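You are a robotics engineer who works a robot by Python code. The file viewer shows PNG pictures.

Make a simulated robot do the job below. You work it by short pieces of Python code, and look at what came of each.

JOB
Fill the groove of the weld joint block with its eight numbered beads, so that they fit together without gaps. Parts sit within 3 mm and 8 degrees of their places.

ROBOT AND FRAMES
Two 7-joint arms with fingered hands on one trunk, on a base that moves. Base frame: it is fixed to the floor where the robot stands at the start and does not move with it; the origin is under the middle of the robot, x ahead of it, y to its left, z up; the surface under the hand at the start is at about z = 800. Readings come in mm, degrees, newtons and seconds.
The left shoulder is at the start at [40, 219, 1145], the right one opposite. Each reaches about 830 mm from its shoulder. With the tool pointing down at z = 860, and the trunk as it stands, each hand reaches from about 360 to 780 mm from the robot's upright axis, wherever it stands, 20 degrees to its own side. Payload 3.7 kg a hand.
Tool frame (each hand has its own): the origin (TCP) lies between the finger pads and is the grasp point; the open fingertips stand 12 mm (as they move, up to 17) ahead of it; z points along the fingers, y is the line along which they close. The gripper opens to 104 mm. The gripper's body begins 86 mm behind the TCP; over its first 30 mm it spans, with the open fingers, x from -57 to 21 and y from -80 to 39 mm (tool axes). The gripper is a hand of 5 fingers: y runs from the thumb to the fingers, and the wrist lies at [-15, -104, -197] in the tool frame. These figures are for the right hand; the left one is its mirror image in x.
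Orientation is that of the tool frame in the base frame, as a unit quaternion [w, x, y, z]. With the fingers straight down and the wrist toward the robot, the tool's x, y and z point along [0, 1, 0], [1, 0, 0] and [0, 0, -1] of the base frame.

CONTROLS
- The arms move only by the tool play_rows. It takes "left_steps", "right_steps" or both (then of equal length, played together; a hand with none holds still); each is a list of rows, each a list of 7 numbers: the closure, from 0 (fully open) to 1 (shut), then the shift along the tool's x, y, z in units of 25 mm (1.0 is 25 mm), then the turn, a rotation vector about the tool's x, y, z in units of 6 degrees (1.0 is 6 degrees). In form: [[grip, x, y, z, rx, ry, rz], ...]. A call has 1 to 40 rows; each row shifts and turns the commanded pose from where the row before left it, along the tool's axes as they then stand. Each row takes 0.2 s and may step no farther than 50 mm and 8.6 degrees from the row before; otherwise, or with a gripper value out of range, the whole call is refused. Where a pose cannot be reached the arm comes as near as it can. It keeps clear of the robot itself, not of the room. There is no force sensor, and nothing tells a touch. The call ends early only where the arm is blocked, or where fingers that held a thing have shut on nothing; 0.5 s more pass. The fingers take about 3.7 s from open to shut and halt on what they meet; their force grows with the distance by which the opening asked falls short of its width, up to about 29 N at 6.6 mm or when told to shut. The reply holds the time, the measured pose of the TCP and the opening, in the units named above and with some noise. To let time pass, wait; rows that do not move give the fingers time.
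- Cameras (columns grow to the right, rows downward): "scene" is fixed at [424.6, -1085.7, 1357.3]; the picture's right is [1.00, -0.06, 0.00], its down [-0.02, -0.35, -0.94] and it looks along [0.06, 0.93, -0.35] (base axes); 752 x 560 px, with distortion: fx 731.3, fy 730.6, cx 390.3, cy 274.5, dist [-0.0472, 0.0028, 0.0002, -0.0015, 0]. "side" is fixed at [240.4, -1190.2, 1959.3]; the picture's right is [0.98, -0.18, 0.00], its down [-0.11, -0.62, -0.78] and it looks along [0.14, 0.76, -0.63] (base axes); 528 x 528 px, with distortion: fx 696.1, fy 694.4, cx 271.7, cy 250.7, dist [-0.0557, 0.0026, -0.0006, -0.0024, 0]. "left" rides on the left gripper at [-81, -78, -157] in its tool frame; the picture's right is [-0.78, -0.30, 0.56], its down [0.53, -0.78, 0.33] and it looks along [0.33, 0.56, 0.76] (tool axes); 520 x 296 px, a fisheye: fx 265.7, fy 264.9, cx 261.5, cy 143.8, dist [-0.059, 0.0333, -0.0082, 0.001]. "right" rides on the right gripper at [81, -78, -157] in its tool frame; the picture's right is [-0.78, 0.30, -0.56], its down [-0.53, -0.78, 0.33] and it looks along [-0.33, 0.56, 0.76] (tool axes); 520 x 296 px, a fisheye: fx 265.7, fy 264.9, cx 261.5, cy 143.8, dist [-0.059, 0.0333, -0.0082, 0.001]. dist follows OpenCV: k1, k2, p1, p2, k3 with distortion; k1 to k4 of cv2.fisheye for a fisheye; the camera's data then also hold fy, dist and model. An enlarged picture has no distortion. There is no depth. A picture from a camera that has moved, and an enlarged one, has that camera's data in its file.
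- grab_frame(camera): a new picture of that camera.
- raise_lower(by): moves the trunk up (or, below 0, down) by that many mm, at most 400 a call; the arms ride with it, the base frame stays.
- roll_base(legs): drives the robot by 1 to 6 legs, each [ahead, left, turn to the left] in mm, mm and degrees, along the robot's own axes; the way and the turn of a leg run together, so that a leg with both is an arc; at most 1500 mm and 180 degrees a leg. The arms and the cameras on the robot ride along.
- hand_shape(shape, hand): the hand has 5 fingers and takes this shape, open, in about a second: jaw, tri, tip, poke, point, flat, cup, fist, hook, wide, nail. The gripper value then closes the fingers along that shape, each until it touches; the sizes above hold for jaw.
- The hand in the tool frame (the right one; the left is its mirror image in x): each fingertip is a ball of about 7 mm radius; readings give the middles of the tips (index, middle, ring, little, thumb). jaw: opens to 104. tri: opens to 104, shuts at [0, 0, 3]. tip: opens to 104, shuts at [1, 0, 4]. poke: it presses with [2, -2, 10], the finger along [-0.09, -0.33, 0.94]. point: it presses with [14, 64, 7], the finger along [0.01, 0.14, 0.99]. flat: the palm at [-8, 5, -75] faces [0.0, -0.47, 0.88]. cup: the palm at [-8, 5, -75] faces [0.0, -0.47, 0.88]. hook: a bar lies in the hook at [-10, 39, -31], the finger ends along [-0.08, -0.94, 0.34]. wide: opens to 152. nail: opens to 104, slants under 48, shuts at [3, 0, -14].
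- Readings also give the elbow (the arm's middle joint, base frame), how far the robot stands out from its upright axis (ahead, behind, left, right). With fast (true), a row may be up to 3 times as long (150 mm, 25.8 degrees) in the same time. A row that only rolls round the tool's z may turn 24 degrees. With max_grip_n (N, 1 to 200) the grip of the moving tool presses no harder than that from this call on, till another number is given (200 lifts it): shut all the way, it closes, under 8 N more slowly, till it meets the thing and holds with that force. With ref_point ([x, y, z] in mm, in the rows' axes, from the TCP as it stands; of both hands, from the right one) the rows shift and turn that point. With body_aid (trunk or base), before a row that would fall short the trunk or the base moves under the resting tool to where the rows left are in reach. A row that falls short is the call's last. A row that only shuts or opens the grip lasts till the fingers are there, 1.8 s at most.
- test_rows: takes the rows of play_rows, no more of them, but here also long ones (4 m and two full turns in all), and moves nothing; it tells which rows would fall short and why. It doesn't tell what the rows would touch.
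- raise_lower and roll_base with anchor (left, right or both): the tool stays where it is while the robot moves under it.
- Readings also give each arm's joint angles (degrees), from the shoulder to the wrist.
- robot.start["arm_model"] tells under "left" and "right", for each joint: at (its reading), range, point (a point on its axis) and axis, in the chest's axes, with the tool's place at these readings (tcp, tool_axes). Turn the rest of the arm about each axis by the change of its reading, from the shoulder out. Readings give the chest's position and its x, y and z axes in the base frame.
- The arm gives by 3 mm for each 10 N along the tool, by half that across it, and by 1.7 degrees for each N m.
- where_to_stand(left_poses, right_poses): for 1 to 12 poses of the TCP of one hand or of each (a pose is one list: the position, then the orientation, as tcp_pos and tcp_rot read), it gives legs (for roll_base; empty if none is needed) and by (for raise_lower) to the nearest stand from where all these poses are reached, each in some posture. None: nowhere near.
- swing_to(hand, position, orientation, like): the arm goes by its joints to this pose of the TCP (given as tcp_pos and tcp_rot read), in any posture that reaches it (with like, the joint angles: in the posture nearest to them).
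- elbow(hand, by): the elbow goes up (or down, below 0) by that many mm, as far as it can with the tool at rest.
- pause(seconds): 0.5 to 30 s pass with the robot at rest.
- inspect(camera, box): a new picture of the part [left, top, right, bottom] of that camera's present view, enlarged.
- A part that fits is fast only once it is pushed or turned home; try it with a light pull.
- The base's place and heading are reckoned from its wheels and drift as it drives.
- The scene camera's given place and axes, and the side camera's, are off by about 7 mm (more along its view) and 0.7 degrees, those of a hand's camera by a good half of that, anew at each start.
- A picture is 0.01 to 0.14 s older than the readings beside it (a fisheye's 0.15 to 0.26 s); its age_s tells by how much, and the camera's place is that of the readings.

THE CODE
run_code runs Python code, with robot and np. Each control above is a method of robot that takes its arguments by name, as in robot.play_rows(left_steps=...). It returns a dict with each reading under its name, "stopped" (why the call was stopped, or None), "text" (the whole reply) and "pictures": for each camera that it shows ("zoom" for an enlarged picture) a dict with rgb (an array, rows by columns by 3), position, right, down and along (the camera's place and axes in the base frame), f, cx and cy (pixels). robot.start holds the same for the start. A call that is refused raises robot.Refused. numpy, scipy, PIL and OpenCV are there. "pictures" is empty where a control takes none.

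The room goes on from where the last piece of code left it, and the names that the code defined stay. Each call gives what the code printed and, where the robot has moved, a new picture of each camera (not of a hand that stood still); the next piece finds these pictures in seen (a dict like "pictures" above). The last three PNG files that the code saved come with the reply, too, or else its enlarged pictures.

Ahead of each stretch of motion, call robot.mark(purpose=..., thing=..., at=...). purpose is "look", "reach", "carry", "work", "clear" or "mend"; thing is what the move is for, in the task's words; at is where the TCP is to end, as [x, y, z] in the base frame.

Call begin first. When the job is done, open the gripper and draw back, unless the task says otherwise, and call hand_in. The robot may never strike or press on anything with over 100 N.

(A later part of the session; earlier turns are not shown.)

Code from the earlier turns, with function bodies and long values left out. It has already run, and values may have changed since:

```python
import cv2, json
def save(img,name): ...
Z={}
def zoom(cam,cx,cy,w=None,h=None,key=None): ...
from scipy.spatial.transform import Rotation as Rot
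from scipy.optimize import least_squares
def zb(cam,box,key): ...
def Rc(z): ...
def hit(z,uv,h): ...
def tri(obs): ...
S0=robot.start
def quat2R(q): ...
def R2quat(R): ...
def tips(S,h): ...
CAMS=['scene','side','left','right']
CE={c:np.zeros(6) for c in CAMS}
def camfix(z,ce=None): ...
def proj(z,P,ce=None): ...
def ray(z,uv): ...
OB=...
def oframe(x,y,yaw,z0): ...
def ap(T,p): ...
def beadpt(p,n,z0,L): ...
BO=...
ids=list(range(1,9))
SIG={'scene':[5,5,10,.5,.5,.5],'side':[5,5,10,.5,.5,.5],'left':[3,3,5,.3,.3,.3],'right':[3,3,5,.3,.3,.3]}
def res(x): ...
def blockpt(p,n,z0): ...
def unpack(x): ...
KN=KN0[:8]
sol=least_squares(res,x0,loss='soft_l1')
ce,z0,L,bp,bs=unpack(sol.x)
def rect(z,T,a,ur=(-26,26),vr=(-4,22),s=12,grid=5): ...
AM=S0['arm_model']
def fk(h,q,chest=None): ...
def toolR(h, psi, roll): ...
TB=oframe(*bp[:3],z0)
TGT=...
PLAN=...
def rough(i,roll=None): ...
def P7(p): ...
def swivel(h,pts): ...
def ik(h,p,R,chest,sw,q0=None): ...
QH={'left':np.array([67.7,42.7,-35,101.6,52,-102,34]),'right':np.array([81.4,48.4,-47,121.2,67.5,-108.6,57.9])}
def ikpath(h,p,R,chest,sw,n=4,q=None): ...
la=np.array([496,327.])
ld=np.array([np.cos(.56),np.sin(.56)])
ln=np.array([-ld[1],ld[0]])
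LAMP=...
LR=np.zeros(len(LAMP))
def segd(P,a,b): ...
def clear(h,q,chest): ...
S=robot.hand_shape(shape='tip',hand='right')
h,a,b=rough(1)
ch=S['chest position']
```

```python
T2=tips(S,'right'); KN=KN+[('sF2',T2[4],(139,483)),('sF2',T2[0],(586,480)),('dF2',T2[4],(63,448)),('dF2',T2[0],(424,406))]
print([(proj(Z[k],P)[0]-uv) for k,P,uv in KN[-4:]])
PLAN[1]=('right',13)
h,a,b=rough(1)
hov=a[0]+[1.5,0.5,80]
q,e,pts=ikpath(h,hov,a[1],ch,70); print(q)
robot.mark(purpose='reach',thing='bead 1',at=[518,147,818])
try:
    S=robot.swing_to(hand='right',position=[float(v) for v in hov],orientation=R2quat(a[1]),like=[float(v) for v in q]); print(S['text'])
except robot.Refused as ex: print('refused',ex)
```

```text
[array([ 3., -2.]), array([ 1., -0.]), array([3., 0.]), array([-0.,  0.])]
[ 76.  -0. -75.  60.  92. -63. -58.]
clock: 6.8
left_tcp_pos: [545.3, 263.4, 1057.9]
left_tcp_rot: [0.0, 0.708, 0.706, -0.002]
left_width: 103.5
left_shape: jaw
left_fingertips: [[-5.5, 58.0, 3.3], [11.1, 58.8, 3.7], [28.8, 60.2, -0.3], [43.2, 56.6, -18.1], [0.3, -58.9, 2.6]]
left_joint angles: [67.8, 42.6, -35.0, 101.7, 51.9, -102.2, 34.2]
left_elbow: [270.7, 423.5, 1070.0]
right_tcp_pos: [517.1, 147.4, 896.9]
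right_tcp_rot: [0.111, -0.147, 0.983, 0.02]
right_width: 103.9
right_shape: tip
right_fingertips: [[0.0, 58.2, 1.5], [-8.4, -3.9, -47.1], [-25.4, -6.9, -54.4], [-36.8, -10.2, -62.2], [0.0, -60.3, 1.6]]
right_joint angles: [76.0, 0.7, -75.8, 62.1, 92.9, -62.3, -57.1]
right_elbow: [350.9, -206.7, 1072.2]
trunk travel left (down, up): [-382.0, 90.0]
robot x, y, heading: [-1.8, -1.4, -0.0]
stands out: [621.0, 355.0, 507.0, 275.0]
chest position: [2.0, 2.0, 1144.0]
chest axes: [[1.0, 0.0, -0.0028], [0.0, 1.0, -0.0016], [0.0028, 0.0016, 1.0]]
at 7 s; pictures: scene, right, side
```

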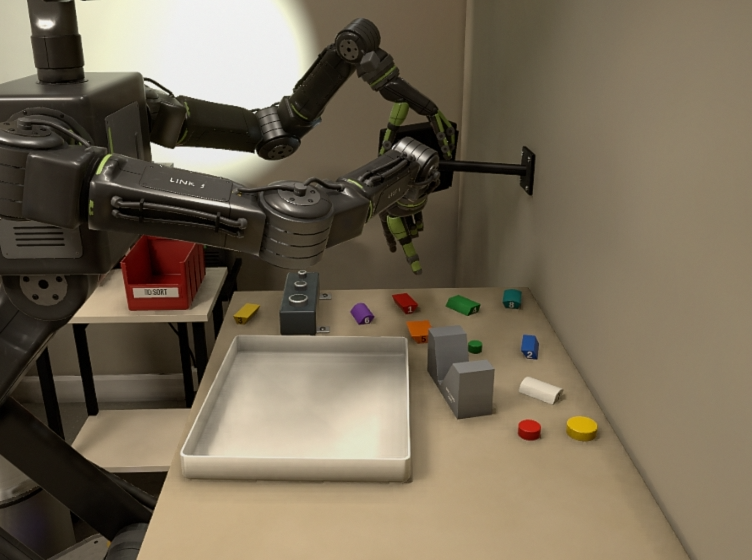

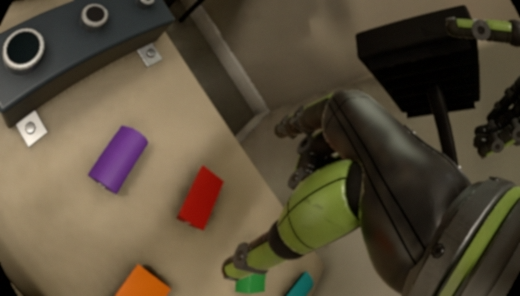

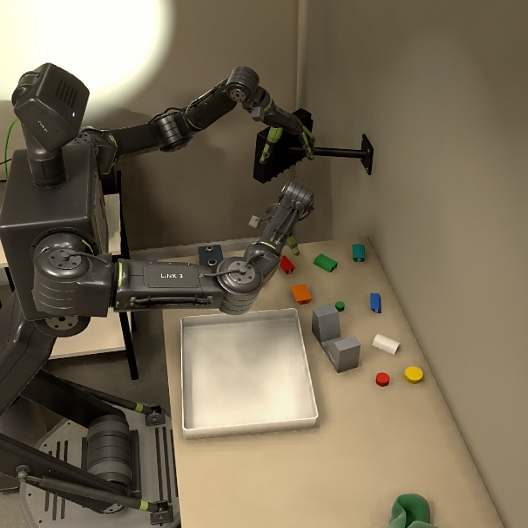

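```python
np.set_printoptions(precision=1,suppress=True,linewidth=170)
def arc(a,b,top,n=8):
    a=np.array(a,float);b=np.array(b,float); t=np.linspace(0,1,n+1)[1:-1]
    return [tuple(a+(b-a)*s+[0,4*s*(1-s)*(top-a[1])]) for s in t]
def quad(wb,sl,sr,h,top=None):
    P=[(-wb/2,0),(wb/2,0),(wb/2+sr*h,h)]; TLp=(-wb/2+sl*h,h)
    if top: P+=arc(P[-1],TLp,top)
    return np.array(P+[TLp])
PROF={1:quad(12,-.385,.74,15.7),2:quad(16.4,-.745,-.525,13.8),3:quad(14.3,-.37,.515,13.8),4:quad(28.4,.555,.33,13.7),5:quad(20.5,-.77,.535,13.7),
      6:quad(20.3,.72,.73,11,15.2),7:quad(21.4,.52,.68,11,15.2),8:quad(22.5,-.58,.37,11,15.2)}
LB=55.6
BPROF=np.array([(-69.4,0),(69.4,0),(69.4,70.4),(42.5,70.4),(-4.99,11.58),(-17.13,11.58),(-40.9,70.4),(-69.4,70.4)]); LBK=49.4
POSE={i:oframe(*bs[i][:3],z0) for i in ids}
def prism(prof,Lx):
    n=len(prof); V=np.array([[u,a,v] for a in(-Lx/2,Lx/2) for u,v in prof])
    N=[np.array([prof[(k+1)%n][1]-prof[k][1],0,-(prof[(k+1)%n][0]-prof[k][0])]) for k in range(n)]
    E=[]
    for k in range(n):
        j=(k+1)%n
        E+=[(k,j,np.array([0,-1.,0]),N[k]),(k+n,j+n,np.array([0,1.,0]),N[k]),(j,j+n,N[k],N[j])]
    return V,E
def visedges(z,T,prof,Lx):
    V,E=prism(prof,Lx); o=np.linalg.inv(T)[:3]@np.r_[camfix(z)[0],1]; out=[]
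    for a,b,n1,n2 in E:
        d=o-V[a]; d=d/np.linalg.norm(d); n1=n1/np.linalg.norm(n1); n2=n2/np.linalg.norm(n2); v1,v2=n1@d>0,n2@d>0
        if v1!=v2: out.append((V[a],V[b],True))
        elif v1 and n1@n2<0.8: out.append((V[a],V[b],False))
    return out
def overlay(z,beads=(),block=False,tipsP=(),s=1.5,gam=0.75):
    im=cv2.resize((255*(z['rgb']/255.)**gam).astype(np.uint8),None,fx=s,fy=s,interpolation=cv2.INTER_CUBIC)
    F=lambda p:tuple(int(v) for v in np.round(((p+.5)*s-.5)*16))
    items=[(POSE[i] if np.isscalar(i) else i[1],PROF[i if np.isscalar(i) else i[0]],LB) for i in beads]+([(TB,BPROF,LBK)] if block else [])
    for T,prof,Lx in items:
        for a,b,sil in visedges(z,T,prof,Lx):
            p=proj(z,ap(T,[a,b]))
            if np.abs(p).max()<5000: cv2.line(im,F(p[0]),F(p[1]),(0,255,255),1,cv2.LINE_AA,4)
    for P in tipsP:
        o,R=camfix(z); d=(P-o)/np.linalg.norm(P-o); e1=np.cross(d,[0,0,1]); e1/=np.linalg.norm(e1); e2=np.cross(d,e1)
        c=proj(z,[P+7*(np.cos(t)*e1+np.sin(t)*e2) for t in np.linspace(0,2*np.pi,25)])
        cv2.polylines(im,[np.array([F(p) for p in c])],True,(255,0,255),1,cv2.LINE_AA,4)
    return im
def look(cam,P,w=None,key=None):
    g=robot.grab_frame(camera=cam)['pictures'][cam]; g['cam']=cam; uv=proj(g,np.array(P,float))[0]
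    return zoom(cam,uv[0],uv[1],w=w,key=key)
look('right',POSE[1][:3,3]+[0,0,8],w=90,key='r1h'); look('right',POSE[6][:3,3]+[0,0,8],w=90,key='r6h'); look('scene',[520,120,860],key='s1h'); look('side',[520,120,860],key='d1h')
S1h=S
save(np.hstack([overlay(Z['r1h'],[1],s=1),overlay(Z['r6h'],[6],s=1)]),'a.png'); save(overlay(Z['s1h'],[1,4,5,6],tipsP=tips(S,'right')[[0,4]],s=1),'b.png'); save(overlay(Z['d1h'],[1,4,5,6],tipsP=tips(S,'right')[[0,4]],s=1),'c.png')
```

```text
at 7 s; pictures: a.png, b.png, c.png
```

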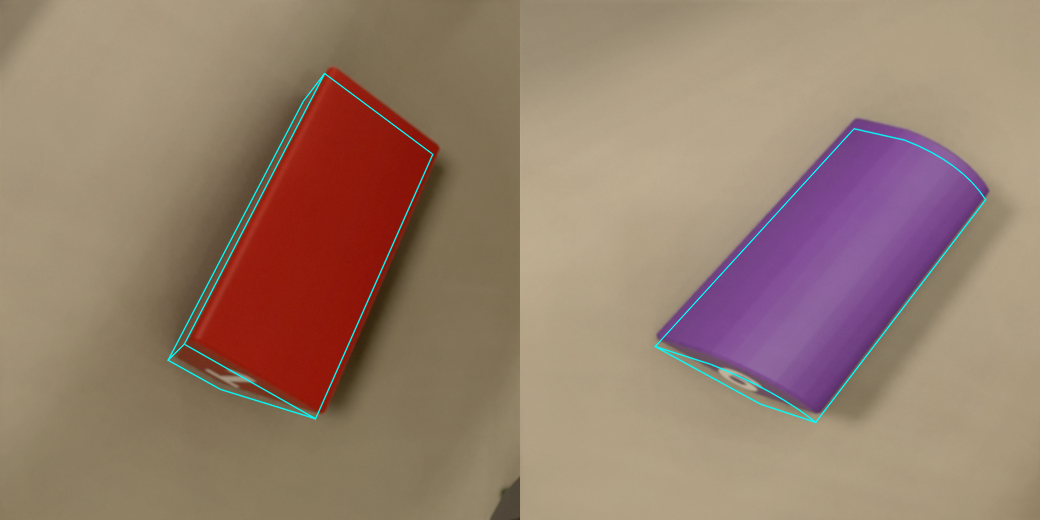

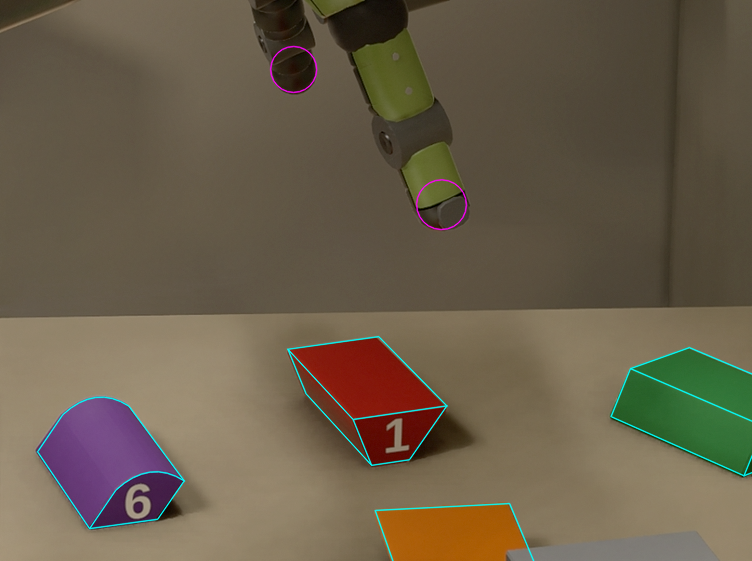

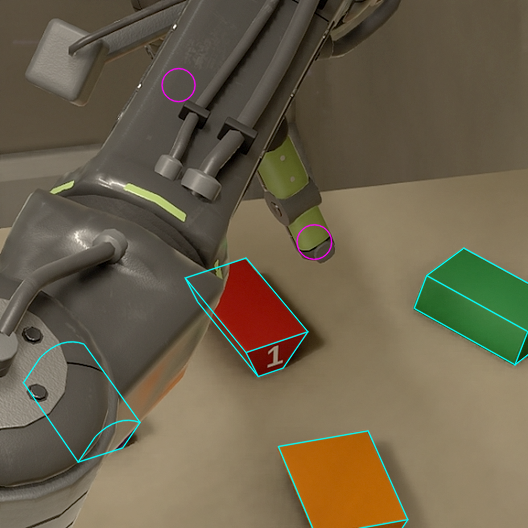

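```python
OB[1]['r1h']=dict(bTL=(331,66),bTR=(440,147),fTL=(193,337),fTR=(325,413),fBL=(176,352))
OB[6]['r6h']=dict(bBL=(336,118),bTR=(470,190),fBL=(136,336),fTR=(301,414))
T3=tips(S,'right'); KN=KN+[('s1h',T3[0],(293,69)),('s1h',T3[4],(444,204)),('d1h',T3[4],(316,243))]
def res(x):
    ce,z0,L,bp,bs=unpack(x); r=[]
    for c in CAMS: r+=list(ce[c]/SIG[c])
    r.append((z0-800)/5)
    for k,P,uv in KN: r+=list((proj(Z[k],P,ce)[0]-uv)/2.5)
    for k,n,uv in BO: r+=list((proj(Z[k],blockpt(bp,n,z0),ce)[0]-uv)/(2.5 if k[-1]=='h' else 1.2))
    for i in ids:
        for k,o in OB[i].items():
            for n,uv in o.items(): r+=list((proj(Z[k],beadpt(bs[i],n,z0,L),ce)[0]-uv)/(2.5 if k[-1]=='h' else 1.2))
    return np.array(r)
def BA():
    global sol,ce,z0,L,bp,bs,TB
    sol=least_squares(res,sol.x,loss='soft_l1'); ce,z0,L,bp,bs=unpack(sol.x); CE.update(ce); TB=oframe(*bp[:3],z0)
    with np.printoptions(precision=2):
        print(ce,z0,L,bp,sep='\n'); print([bs[i][:3] for i in ids]); print(np.sqrt(np.mean(sol.fun**2)),np.abs(sol.fun).max())
BA(); POSE={i:oframe(*bs[i][:3],z0) for i in ids}
def cur(h): return np.array(S[h+'_tcp_pos']),quat2R(S[h+'_tcp_rot'])
def mkrows(p0,R0,g0,way):
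    # way: list of (pos,R,grip,max mm per row); corners are rounded by the arm itself
    rows=[];p=np.array(p0,float);R=R0;g=g0
    for p1,R1,g1,step in way:
        p1=np.array(p1,float); rv=Rot.from_matrix(R.T@R1).as_rotvec()
        n=int(max(1,np.ceil(np.linalg.norm(p1-p)/step),np.ceil(np.degrees(np.linalg.norm(rv))/7.5)))
        Rk=R
        for k in range(n):
            rows.append([float(g1),*map(float,Rk.T@(p1-p)/n/25),*map(float,np.degrees(rv)/n/6)]); Rk=Rk@Rot.from_rotvec(rv/n).as_matrix()
        p,R,g=p1,R1,g1
    return rows
def G(w): return float(np.clip(1-w/104,0,1))
def show(h):
    print('t',S['clock'],'stopped',S['stopped'],'|',h,S[h+'_tcp_pos'],S[h+'_tcp_rot'],'w',S[h+'_width'],'tips',S[h+'_fingertips'][0],S[h+'_fingertips'][4],'q',S[h+'_joint angles'],'elbow',S[h+'_elbow'],'chest',S['chest position'])
print(hov,cur('right')[0],np.degrees(Rot.from_matrix(cur('right')[1].T@a[1]).as_rotvec()))
print(robot.test_rows(right_steps=[[0,0,0,0,0,0,0]])['text'])
```

```text
{'scene': array([-5.47,  3.99, 34.18,  0.77,  0.09,  0.31]), 'side': array([ 1.48,  5.22, 10.17, -0.3 , -0.  , -0.2 ]), 'left': array([ 1.13, -0.26,  5.43,  0.22, -0.02,  0.22]), 'right': array([-1.44,  3.11,  1.05, -0.35,  0.2 , -0.16])}
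802.0879798336953
55.440422541570534
[ 572.56 -149.9   -79.02  138.45   70.09   49.19  -17.17   -5.09   11.48  -40.8    42.37]
[array([516.25, 146.97,  16.78]), array([710.8 , -31.92, -16.09]), array([240.01, 117.82, -16.95]), array([621.51, 136.91,  37.15]), array([537.33,  32.42,   4.08]), array([437.33, 108.72,  15.15]), array([ 687.12, -166.66,   46.72]), array([718.97, 161.7 , -14.82])]
0.6244137911123392 3.418253115429729
[518.  147.  896.7] [517.1 147.4 896.9] [ 0.5 -0.1  0.3]
every row is in reach
right fingertips at the last pose, as now bent (base frame): [[502.0, 203.0, 895.0], [517.0, 143.0, 945.0], [532.0, 144.0, 956.0], [542.0, 145.0, 965.0], [536.0, 90.0, 895.0]]
at 7 s; pictures: scene, side
```

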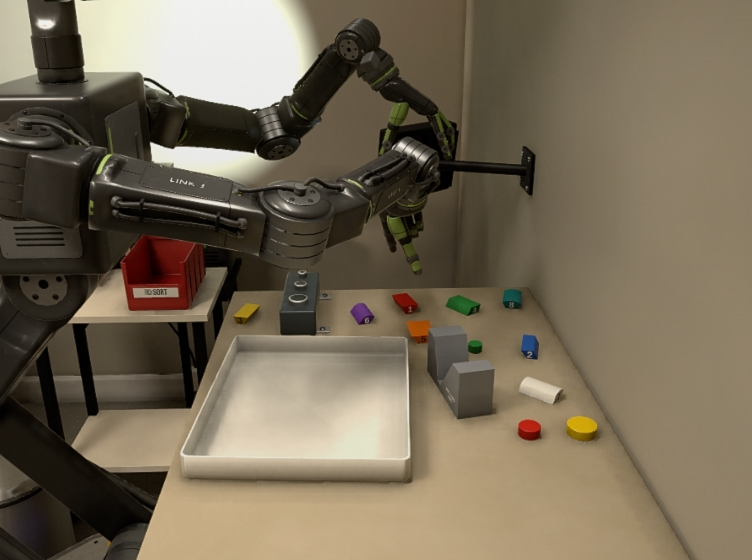

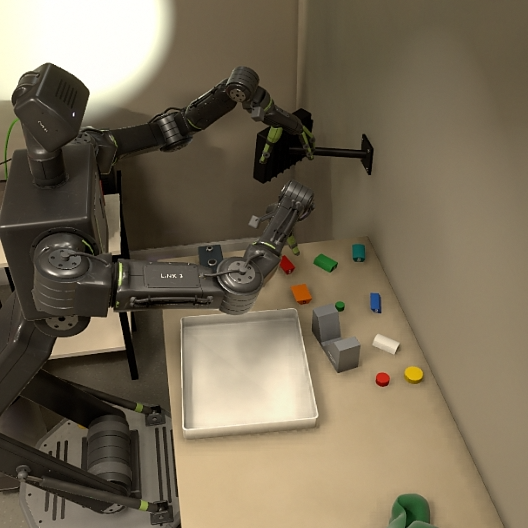

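```python
CMD={'right':(hov.copy(),a[1].copy()),'left':cur('left')}; GR={'right':0.,'left':0.}
def go(h,way,**kw):
    global S
    rows=mkrows(*CMD[h],GR[h],way)
    for k in range(0,len(rows),40):
        S=robot.play_rows(**{h+'_steps':rows[k:k+40]},**kw)
        if S['stopped']: print(S['text']); raise RuntimeError('stopped')
    CMD[h]=(np.array(way[-1][0],float),way[-1][1]); GR[h]=way[-1][2]
    show(h); print('  err',cur(h)[0]-CMD[h][0],np.degrees(Rot.from_matrix(cur(h)[1]@CMD[h][1].T).as_rotvec()),'tips',tips(S,h)[0],tips(S,h)[4])
def midu(i,v):
    P=PROF[i]; return ((P[1][0]+(P[2][0]-P[1][0])*v/P[2][1])+(P[0][0]+(P[-1][0]-P[0][0])*v/P[-1][1]))/2
h='right'; Rg=toolR(h,bs[1][2]+90,13); C=ap(POSE[1],[midu(1,9),0,9.8]); print(C)
robot.mark(purpose='reach',thing='bead 1',at=[float(v) for v in C-Rg@[0,0,7]])
go(h,[(C-Rg@[0,0,7]+[0,0,14],Rg,G(68),10)])
```

```text
[517.8 147.4 811.9]
t 8.5 stopped None | right [514.7, 146.6, 831.7] [0.11, -0.147, 0.983, 0.019] w 68.8 tips [0.6, 40.1, 3.9] [-0.7, -41.6, 2.6] q [69.4, -0.2, -77.1, 58.9, 90.0, -58.1, -61.7] elbow [336.5, -197.8, 1036.5] chest [2.0, 2.1, 1144.0]
  err [-1.6 -0.4 -1. ] [0.2 0.3 0.3] tips [503.2 185.  828. ] [528.1 107.2 829.1]
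at 8 s; pictures: scene, right, side
```

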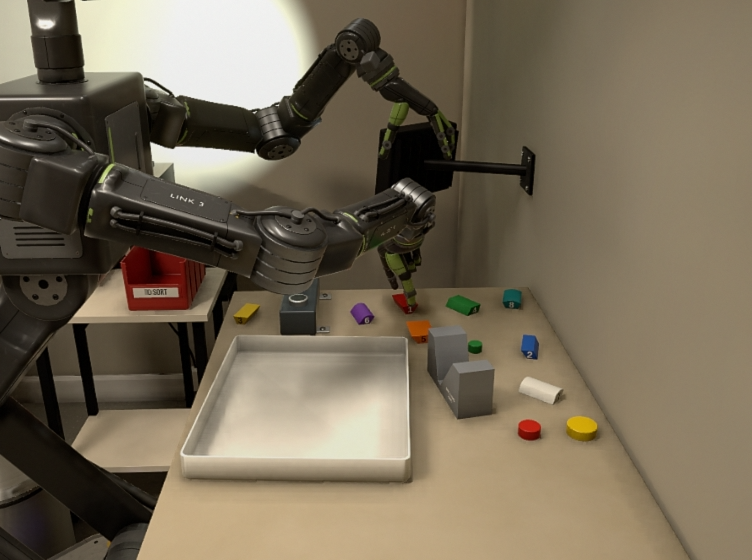

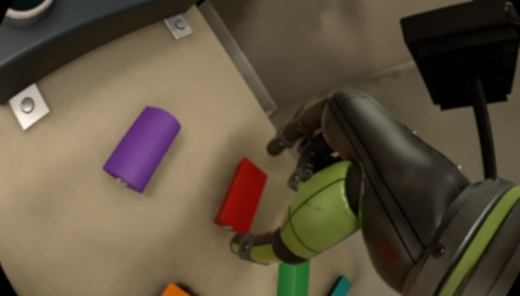

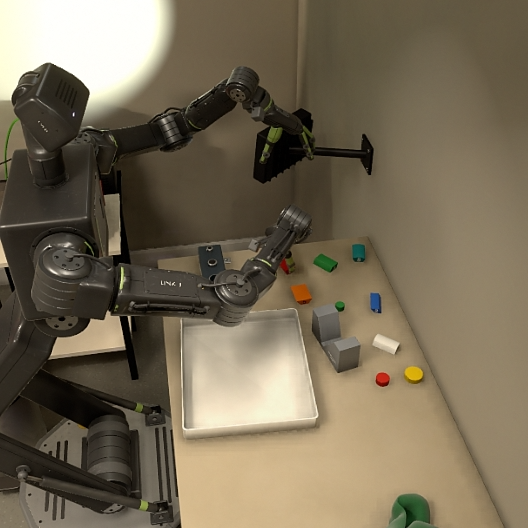

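```python
def check(h,P,beads,block=False,w=130,key='t',side=True):
    tp=tips(S,h)[[0,4]]
    a=overlay(look(h,P,w=w,key=key+'H'),beads,block,tp,s=1.5); b=overlay(look('scene',P,key=key+'S'),beads,block,tp,s=2)
    save(a,'a.png'); b=b[161:961,352:1152]
    if side: b=np.hstack([b,overlay(look('side',P,key=key+'D'),beads,block,tp,s=2)[128:928,228:828]])
    save(b,'b.png')
check('right',C+[0,0,10],[1])
```

```text
at 8 s; pictures: a.png, b.png
```

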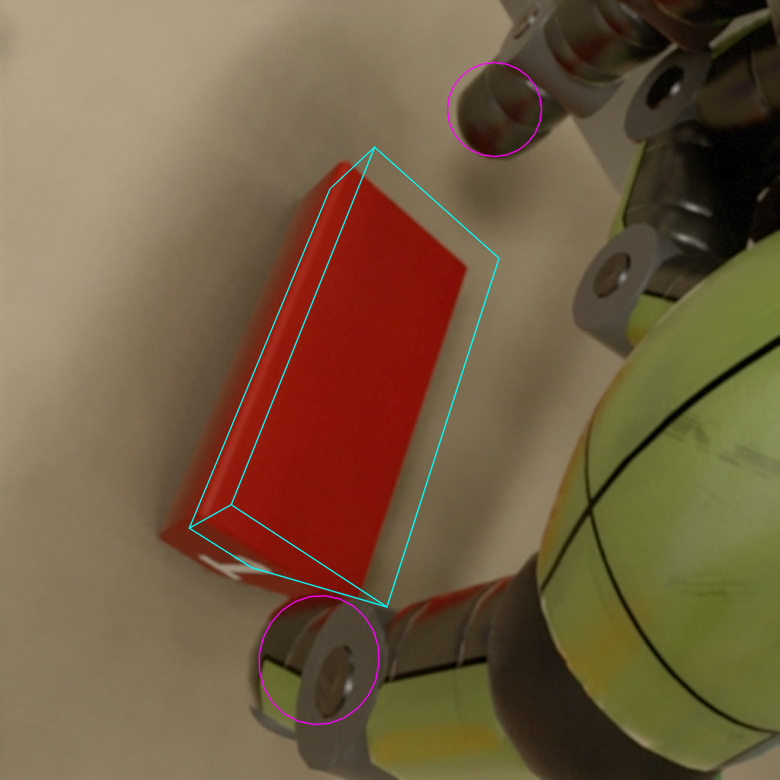

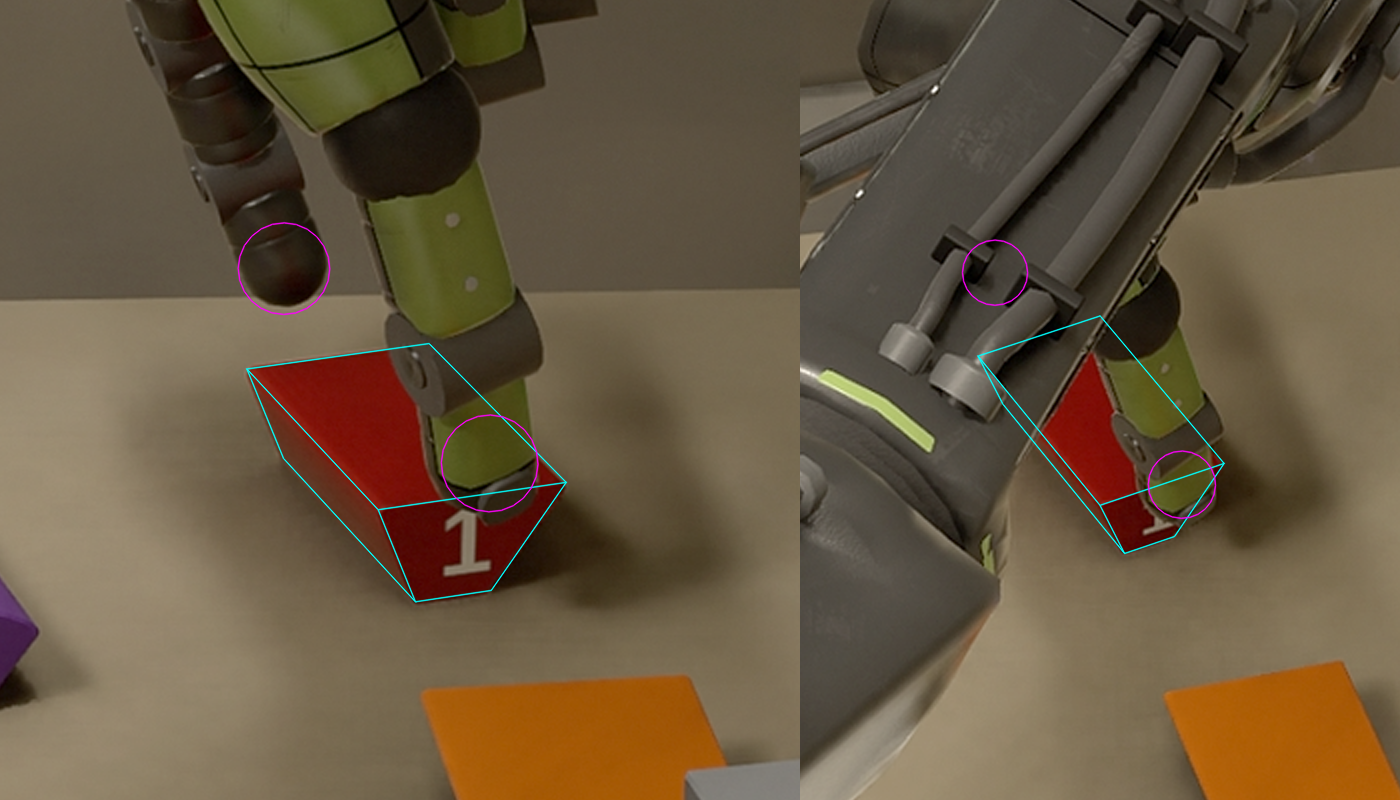

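```python
def camtool(z,S_,h):
    p,R=np.array(S_[h+'_tcp_pos']),quat2R(S_[h+'_tcp_rot'])
    with np.printoptions(precision=3): print((np.array(z['position'])-p)@R,(Rc(z)@R).ravel(),z['f'],z['cx'],z['cy'])
camtool(Z['rB'],S0,'right'); camtool(Z['r1h'],S1h,'right'); camtool(Z['r6h'],S1h,'right'); camtool(Z['tH'],S,'right')
for k in range(3):
    r=robot.grab_frame(camera='right'); g=r['pictures']['right']; g['cam']='right'; camtool(g,S,'right')
print(r.keys()); print(r['text'])
save(overlay(g,[1,4,5,6,8],tipsP=tips(S,'right')[[0,4]],s=3),'a.png')
g=S1h['pictures']; print(g.keys())
```

```text
[  81.7  -77.  -155.7] [-0.776  0.297 -0.556 -0.534 -0.778  0.331 -0.334  0.554  0.763] 903.4 576.0 314.6
[  80.892  -77.134 -156.512] [-0.775  0.297 -0.557 -0.534 -0.778  0.329 -0.336  0.553  0.762] 1303.1 625.3 -42.0
[  80.892  -77.134 -156.512] [-0.775  0.297 -0.557 -0.534 -0.778  0.329 -0.336  0.553  0.762] 986.7 920.0 194.9
[  81.295  -77.825 -157.133] [-0.773  0.296 -0.56  -0.536 -0.777  0.329 -0.338  0.555  0.76 ] 958.2 287.2 59.4
[  81.295  -77.825 -157.133] [-0.773  0.296 -0.56  -0.536 -0.777  0.329 -0.338  0.555  0.76 ] 265.7 261.5 143.8
[  81.295  -77.825 -157.133] [-0.773  0.296 -0.56  -0.536 -0.777  0.329 -0.338  0.555  0.76 ] 265.7 261.5 143.8
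[  81.295  -77.825 -157.133] [-0.773  0.296 -0.56  -0.536 -0.777  0.329 -0.338  0.555  0.76 ] 265.7 261.5 143.8
dict_keys(['stopped', 'text', 'taken', 'pictures'])
taken
dict_keys([])
at 8 s; pictures: a.png
```

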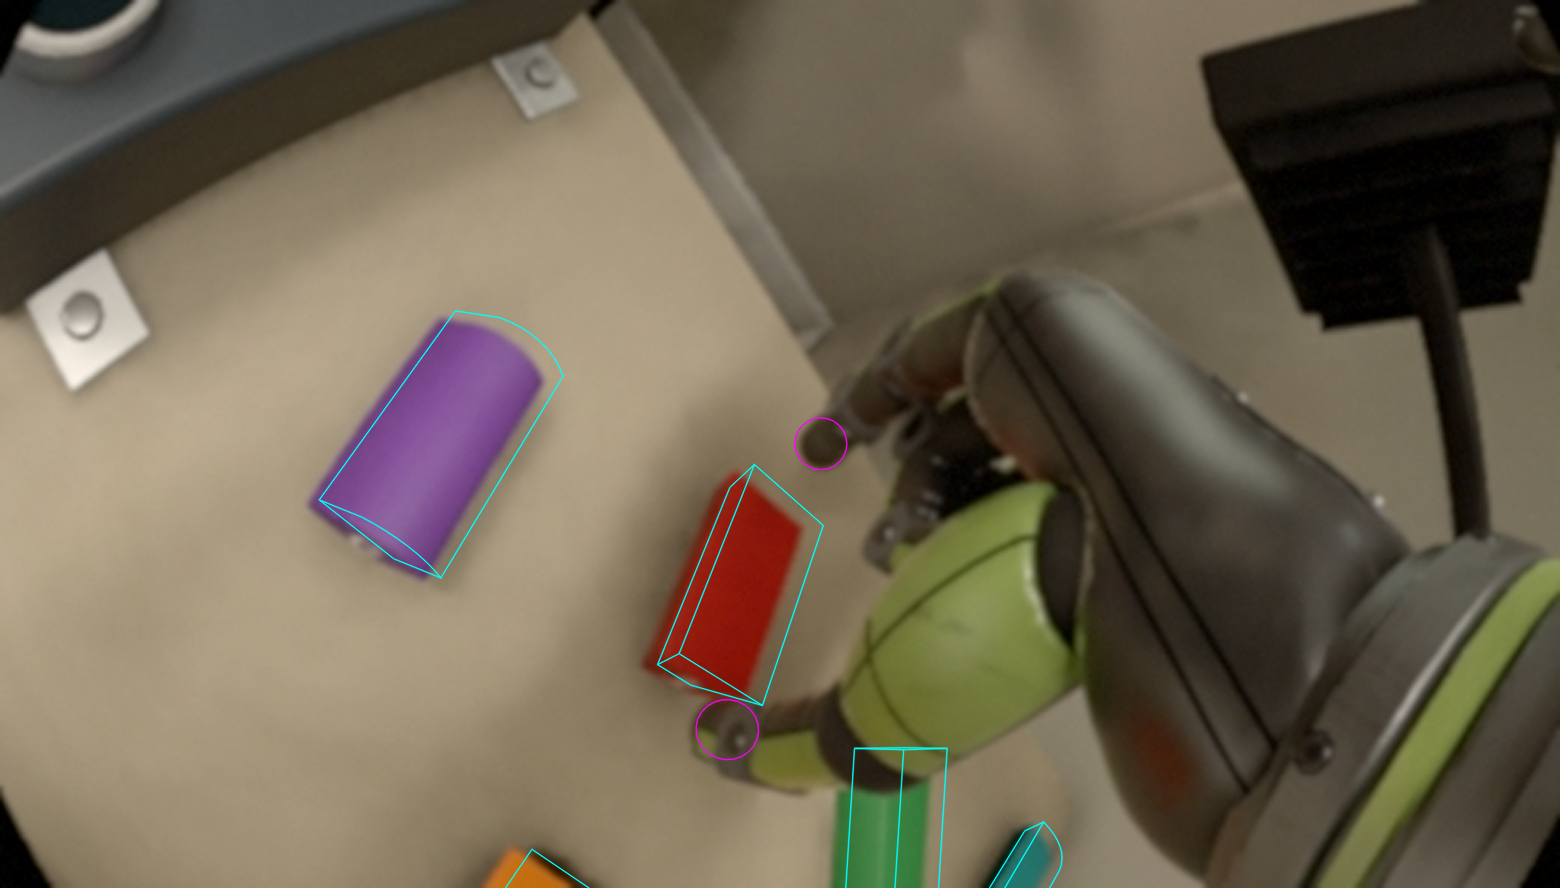

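```python
CT=np.array([0,-0.6,3.3])
pg=C-Rg@CT+[1.2,0,0.5]
go(h,[(pg+[0,0,3],Rg,G(68),8),(pg,Rg,G(68),3)])
e=cur(h)[0]+cur(h)[1]@CT-C; print('contact err',e)
if np.abs(e).max()<2:
    go(h,[(pg,Rg,1.0,3)],max_grip_n=10)
check('right',C+[0,0,10],[1],key='g1')
```

```text
t 9.3 stopped None | right [517.1, 148.2, 814.3] [0.11, -0.146, 0.983, 0.02] w 68.8 tips [0.6, 40.1, 3.9] [-0.7, -41.6, 2.6] q [67.9, -1.3, -77.0, 56.0, 89.9, -57.2, -64.2] elbow [335.5, -191.4, 1028.8] chest [2.0, 2.1, 1144.0]
  err [-1.   0.4 -1.3] [0.3 0.3 0.2] tips [505.7 186.7 810.7] [530.4 108.8 811.6]
contact err [ 0.2  0.4 -0.8]
t 11.0 stopped None | right [517.2, 148.2, 814.5] [0.111, -0.147, 0.983, 0.019] w 50.7 tips [-0.4, 33.5, 4.1] [0.0, -31.9, 3.5] q [67.9, -1.3, -77.0, 56.0, 89.9, -57.2, -64.2] elbow [334.4, -192.1, 1030.5] chest [2.0, 2.1, 1144.0]
  err [-0.9  0.4 -1.1] [0.2 0.1 0.3] tips [508.6 180.6 810.8] [527.3 117.9 810.9]
at 11 s; pictures: scene, right, side, a.png, b.png
```

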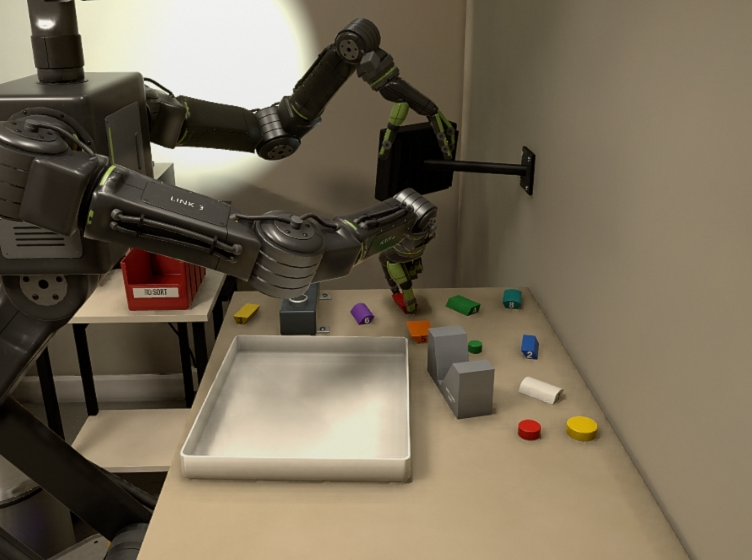

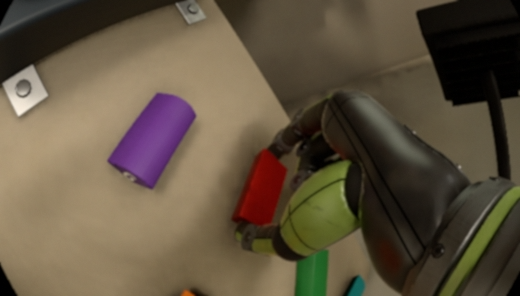

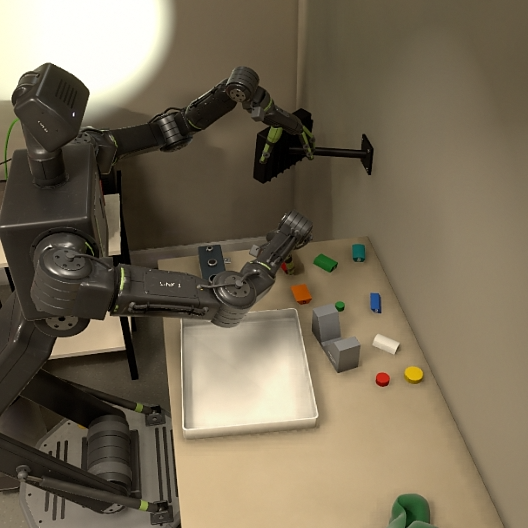

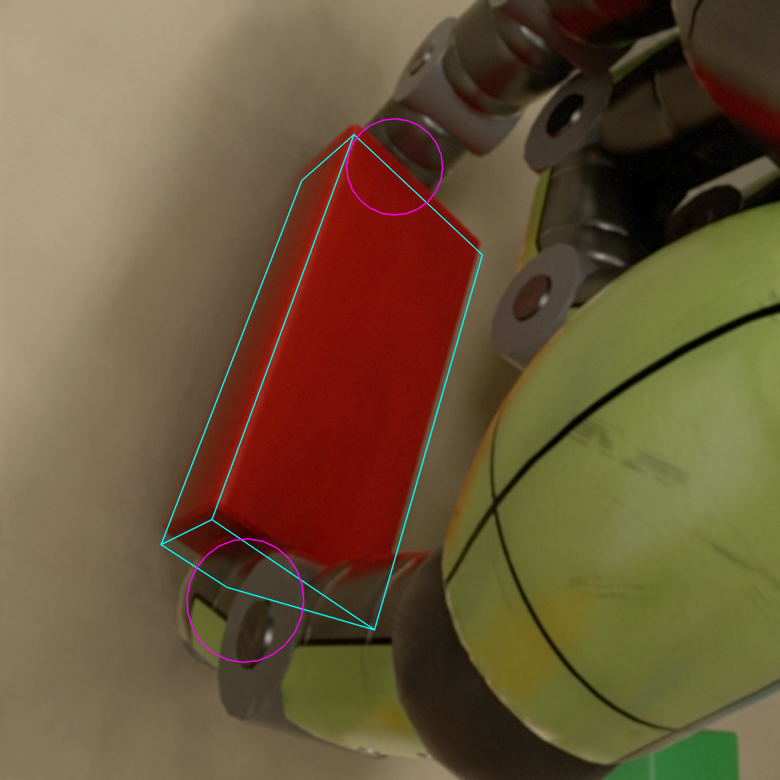

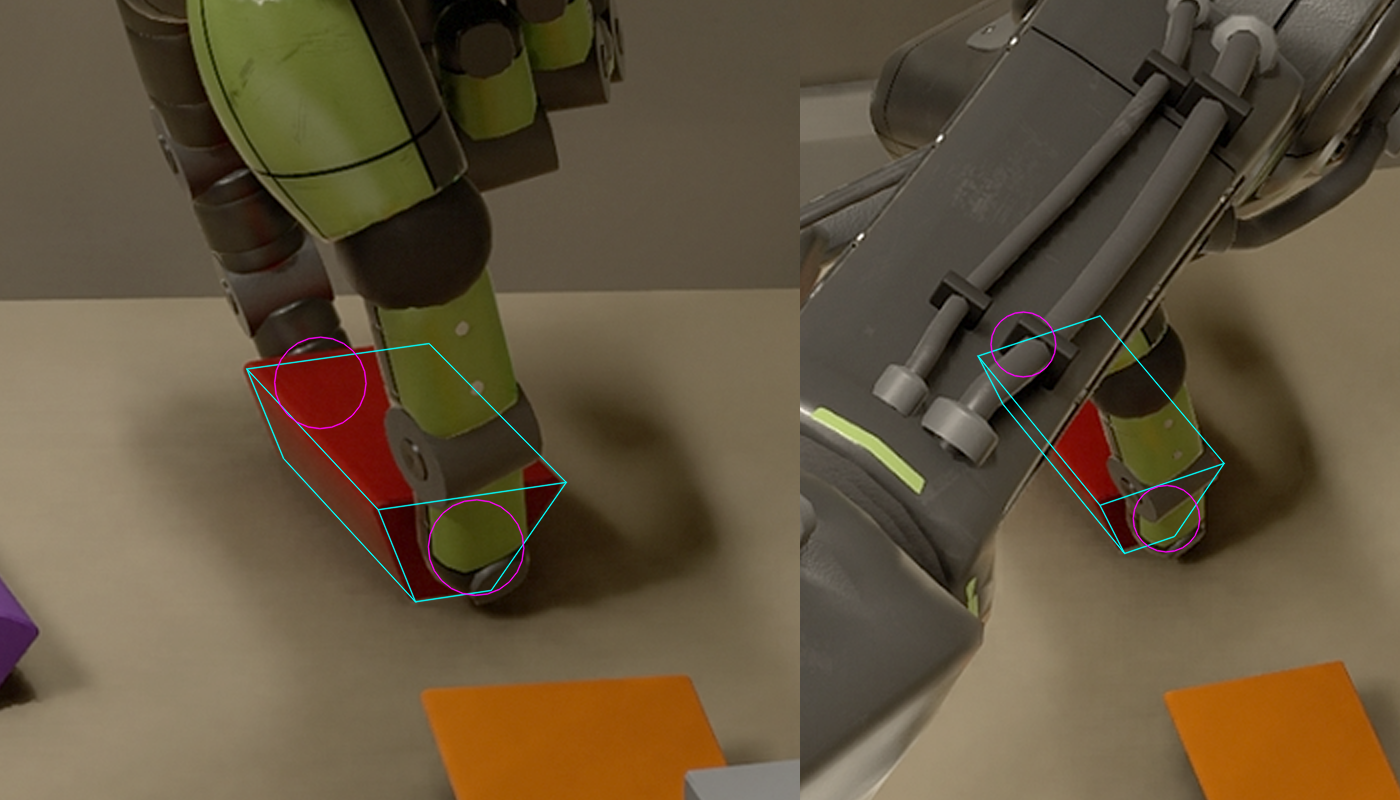

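```python
def H(p,R): T=np.eye(4);T[:3,:3]=R;T[:3,3]=p; return T
def flow(p0,R0,pts,R1,g,rad=40,vmax=28,rot=(0.12,0.85),v0=8,v1=4,acc=7):
    # rounded polyline p0->pts, rotation spread over a share of the way; one waypoint a row
    P=[np.array(p0,float)]+[np.array(p,float) for p in pts]; Cv=[P[0]]
    for k in range(1,len(P)-1):
        d0,d1=P[k-1]-P[k],P[k+1]-P[k]; l0,l1=np.linalg.norm(d0),np.linalg.norm(d1); r=rad[k-1] if np.ndim(rad) else rad
        A=P[k]+d0/l0*min(r,l0/2); Bq=P[k]+d1/l1*min(r,l1/2)
        Cv+=[(1-t)**2*A+2*t*(1-t)*P[k]+t*t*Bq for t in np.linspace(0,1,12)]
    Cv=np.array(Cv+[P[-1]]); s=np.r_[0,np.cumsum(np.linalg.norm(np.diff(Cv,axis=0),axis=1))]; Lt=s[-1]
    rv=Rot.from_matrix(R1@R0.T).as_rotvec(); ang=np.degrees(np.linalg.norm(rv))
    ss=np.linspace(0,Lt,600); x=np.clip((ss/Lt-rot[0])/(rot[1]-rot[0]),0,1); fr=0.5*x+0.5*x*x*(3-2*x)
    v=np.minimum.reduce([np.full(600,vmax*1.),np.sqrt(v0**2+2*acc*ss),np.sqrt(v1**2+2*acc*(Lt-ss)),7.2/np.maximum(1e-6,np.gradient(fr,ss)*ang)])
    tt=np.r_[0,np.cumsum(np.diff(ss)/(0.5*(v[1:]+v[:-1])))]; n=int(np.ceil(tt[-1])); way=[]
    for t in np.linspace(0,tt[-1],n+1)[1:]:
        sk=np.interp(t,tt,ss); way.append((np.array([np.interp(sk,s,Cv[:,j]) for j in range(3)]),Rot.from_rotvec(rv*np.interp(sk,ss,fr)).as_matrix()@R0,g,45))
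    return way
def test(h,way):
    r=robot.test_rows(**{h+'_steps':mkrows(*CMD[h],GR[h],way)}); print(len(way),'rows:',r['text'].split('\n')[0] if 'every row' in r['text'] else r['text']); return 'every row is in reach' in r['text']
def seat(i):
    u,v,m=TGT[i]; T=H([u,0,v],Rot.from_euler('z',180*m,degrees=True).as_matrix()); return TB@T
HOLD={}
Tb=POSE[1].copy(); Tb[:3,3]+=Tb[:3,1]*1.3
HOLD[1]=np.linalg.inv(H(*cur(h)))@Tb
Tt=seat(1)@np.linalg.inv(HOLD[1]); pt,Rt=Tt[:3,3],Tt[:3,:3]; U=TB[:3,0]; UP=np.array([0,0,1.])
p0,R0=CMD[h]
way=flow(p0,R0,[[p0[0],p0[1],908],[*(pt+U*10)[:2],908],pt+UP*11+U*2],Rt,1.0,rad=[45,25],rot=(0.08,0.8))
if test(h,way):
    robot.mark(purpose='carry',thing='bead 1',at=[float(v) for v in pt])
    go(h,way+[way[-1]])
    POSE[1]=H(*cur(h))@HOLD[1]
    check(h,cur(h)[0],[1],True,w=170,key='p1')
```

```text
21 rows: every row is in reach
t 15.8 stopped None | right [569.6, -141.8, 835.6] [0.09, 0.63, 0.769, -0.07] w 50.2 tips [-0.4, 33.5, 4.1] [0.0, -31.9, 3.5] q [70.3, 33.9, -83.5, 95.3, 36.0, -72.7, 52.1] elbow [296.6, -378.9, 1053.6] chest [2.3, 2.3, 1143.3]
  err [-1.1  0.5 -1.5] [-0.1 -0.1  0.1] tips [ 602.7 -136.5  831.9] [ 538.5 -148.9  832. ]
at 16 s; pictures: scene, right, side, a.png, b.png
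```

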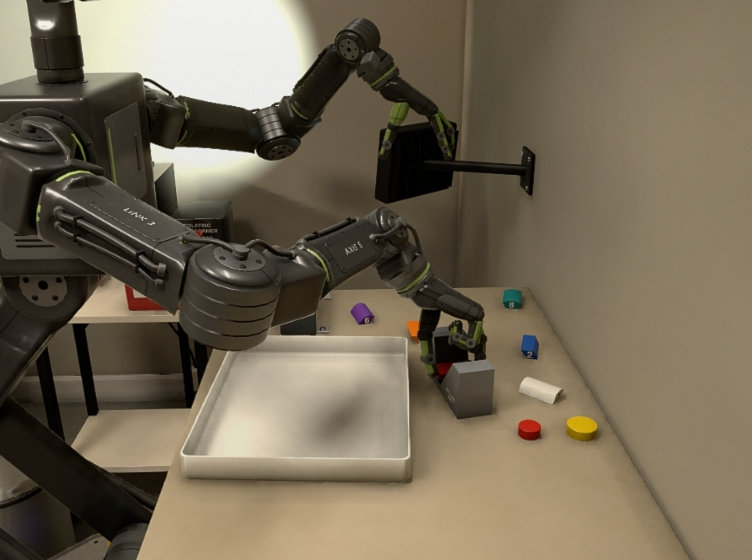

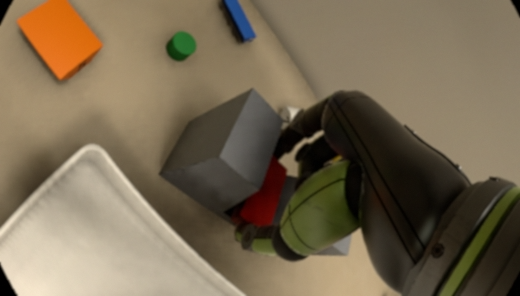

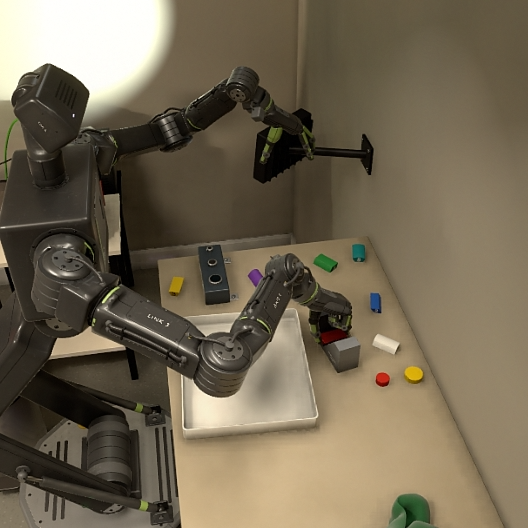

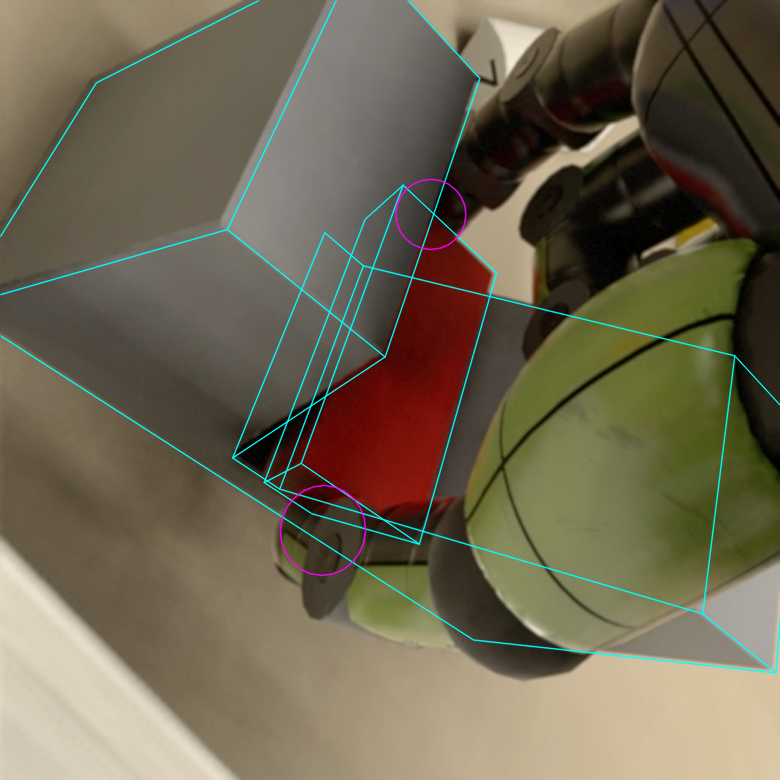

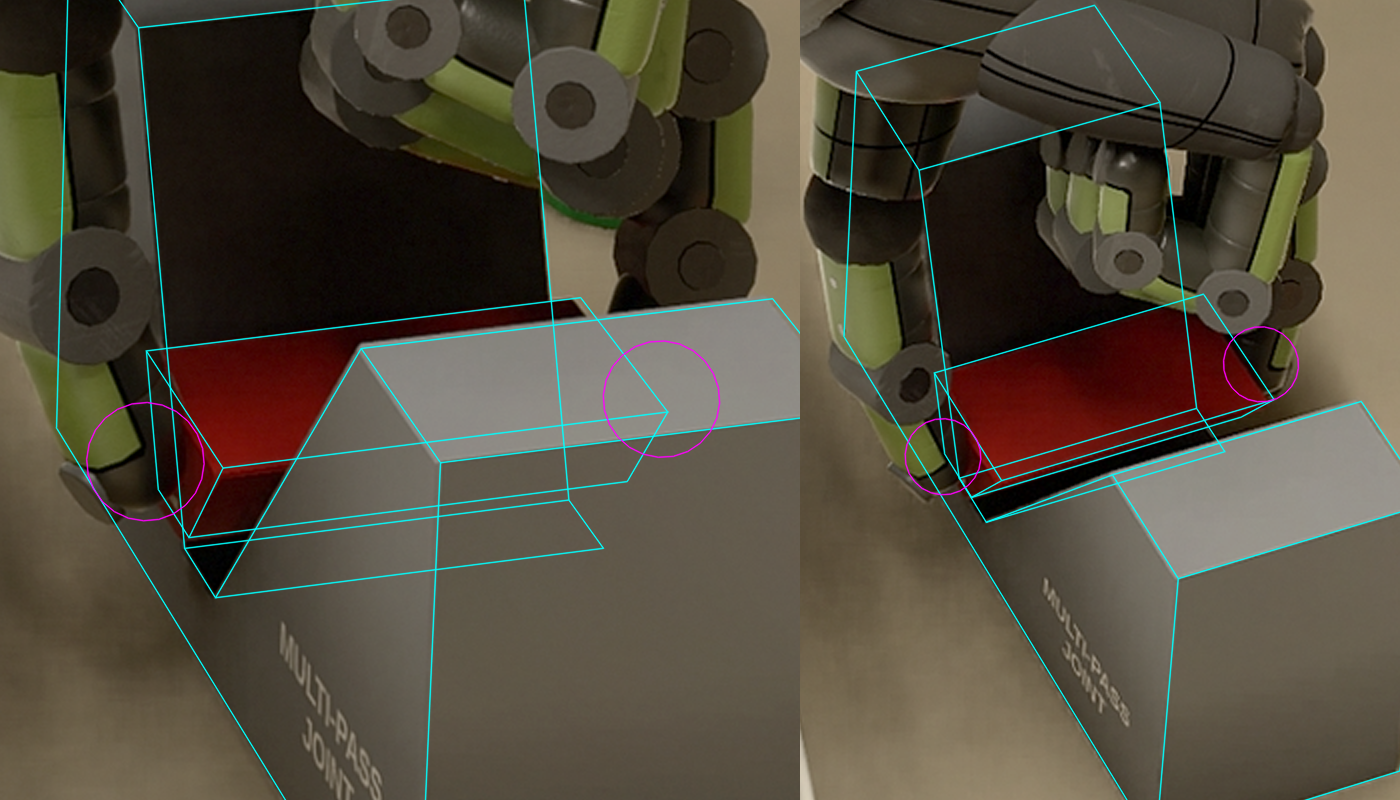

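```python
def corr(h,Tnow,Twant):
    T=Twant@np.linalg.inv(Tnow)@H(*CMD[h]); return T[:3,:3].copy(),T[:3,3].copy()
Rt,pt=corr(h,POSE[1],seat(1)); pt=pt+UP*0.3; print(pt-CMD[h][0])
go(h,[(pt+UP*3+U*0.5,Rt,1.0,4),(pt,Rt,1.0,1.6)])
POSE[1]=H(*cur(h))@HOLD[1]; print((np.linalg.inv(seat(1))@POSE[1])[:3,3])
robot.mark(purpose='clear',thing='bead 1',at=[float(v) for v in pt+UP*80])
go(h,[(pt,Rt,G(66),3)])
POSE[1]=seat(1)
check(h,cur(h)[0],[1],True,w=170,key='p1b')
```

```text
[ 0.7  1.4 -9.2]
t 16.8 stopped None | right [570.7, -141.2, 827.8] [0.089, 0.629, 0.769, -0.071] w 50.4 tips [-0.4, 33.5, 4.1] [-0.4, -32.4, 2.8] q [69.6, 33.4, -83.7, 94.4, 35.3, -71.9, 52.3] elbow [299.2, -376.0, 1046.2] chest [2.3, 2.3, 1143.3]
  err [-0.7 -0.3 -0.1] [-0.3 -0.   0.4] tips [ 603.8 -135.8  824. ] [ 539.2 -148.6  825.1]
[0.9 0.2 1.7]
t 18.1 stopped None | right [570.7, -141.7, 828.0] [0.09, 0.63, 0.769, -0.07] w 68.0 tips [0.1, 41.2, 3.6] [0.0, -41.4, 2.3] q [69.6, 33.5, -83.7, 94.4, 35.3, -71.9, 52.3] elbow [299.8, -376.9, 1049.3] chest [2.3, 2.3, 1143.3]
  err [-0.7 -0.8  0.1] [-0.3 -0.2  0.3] tips [ 611.2 -134.3  824.7] [ 530.2 -150.4  825.5]
at 18 s; pictures: scene, right, side, a.png, b.png
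```

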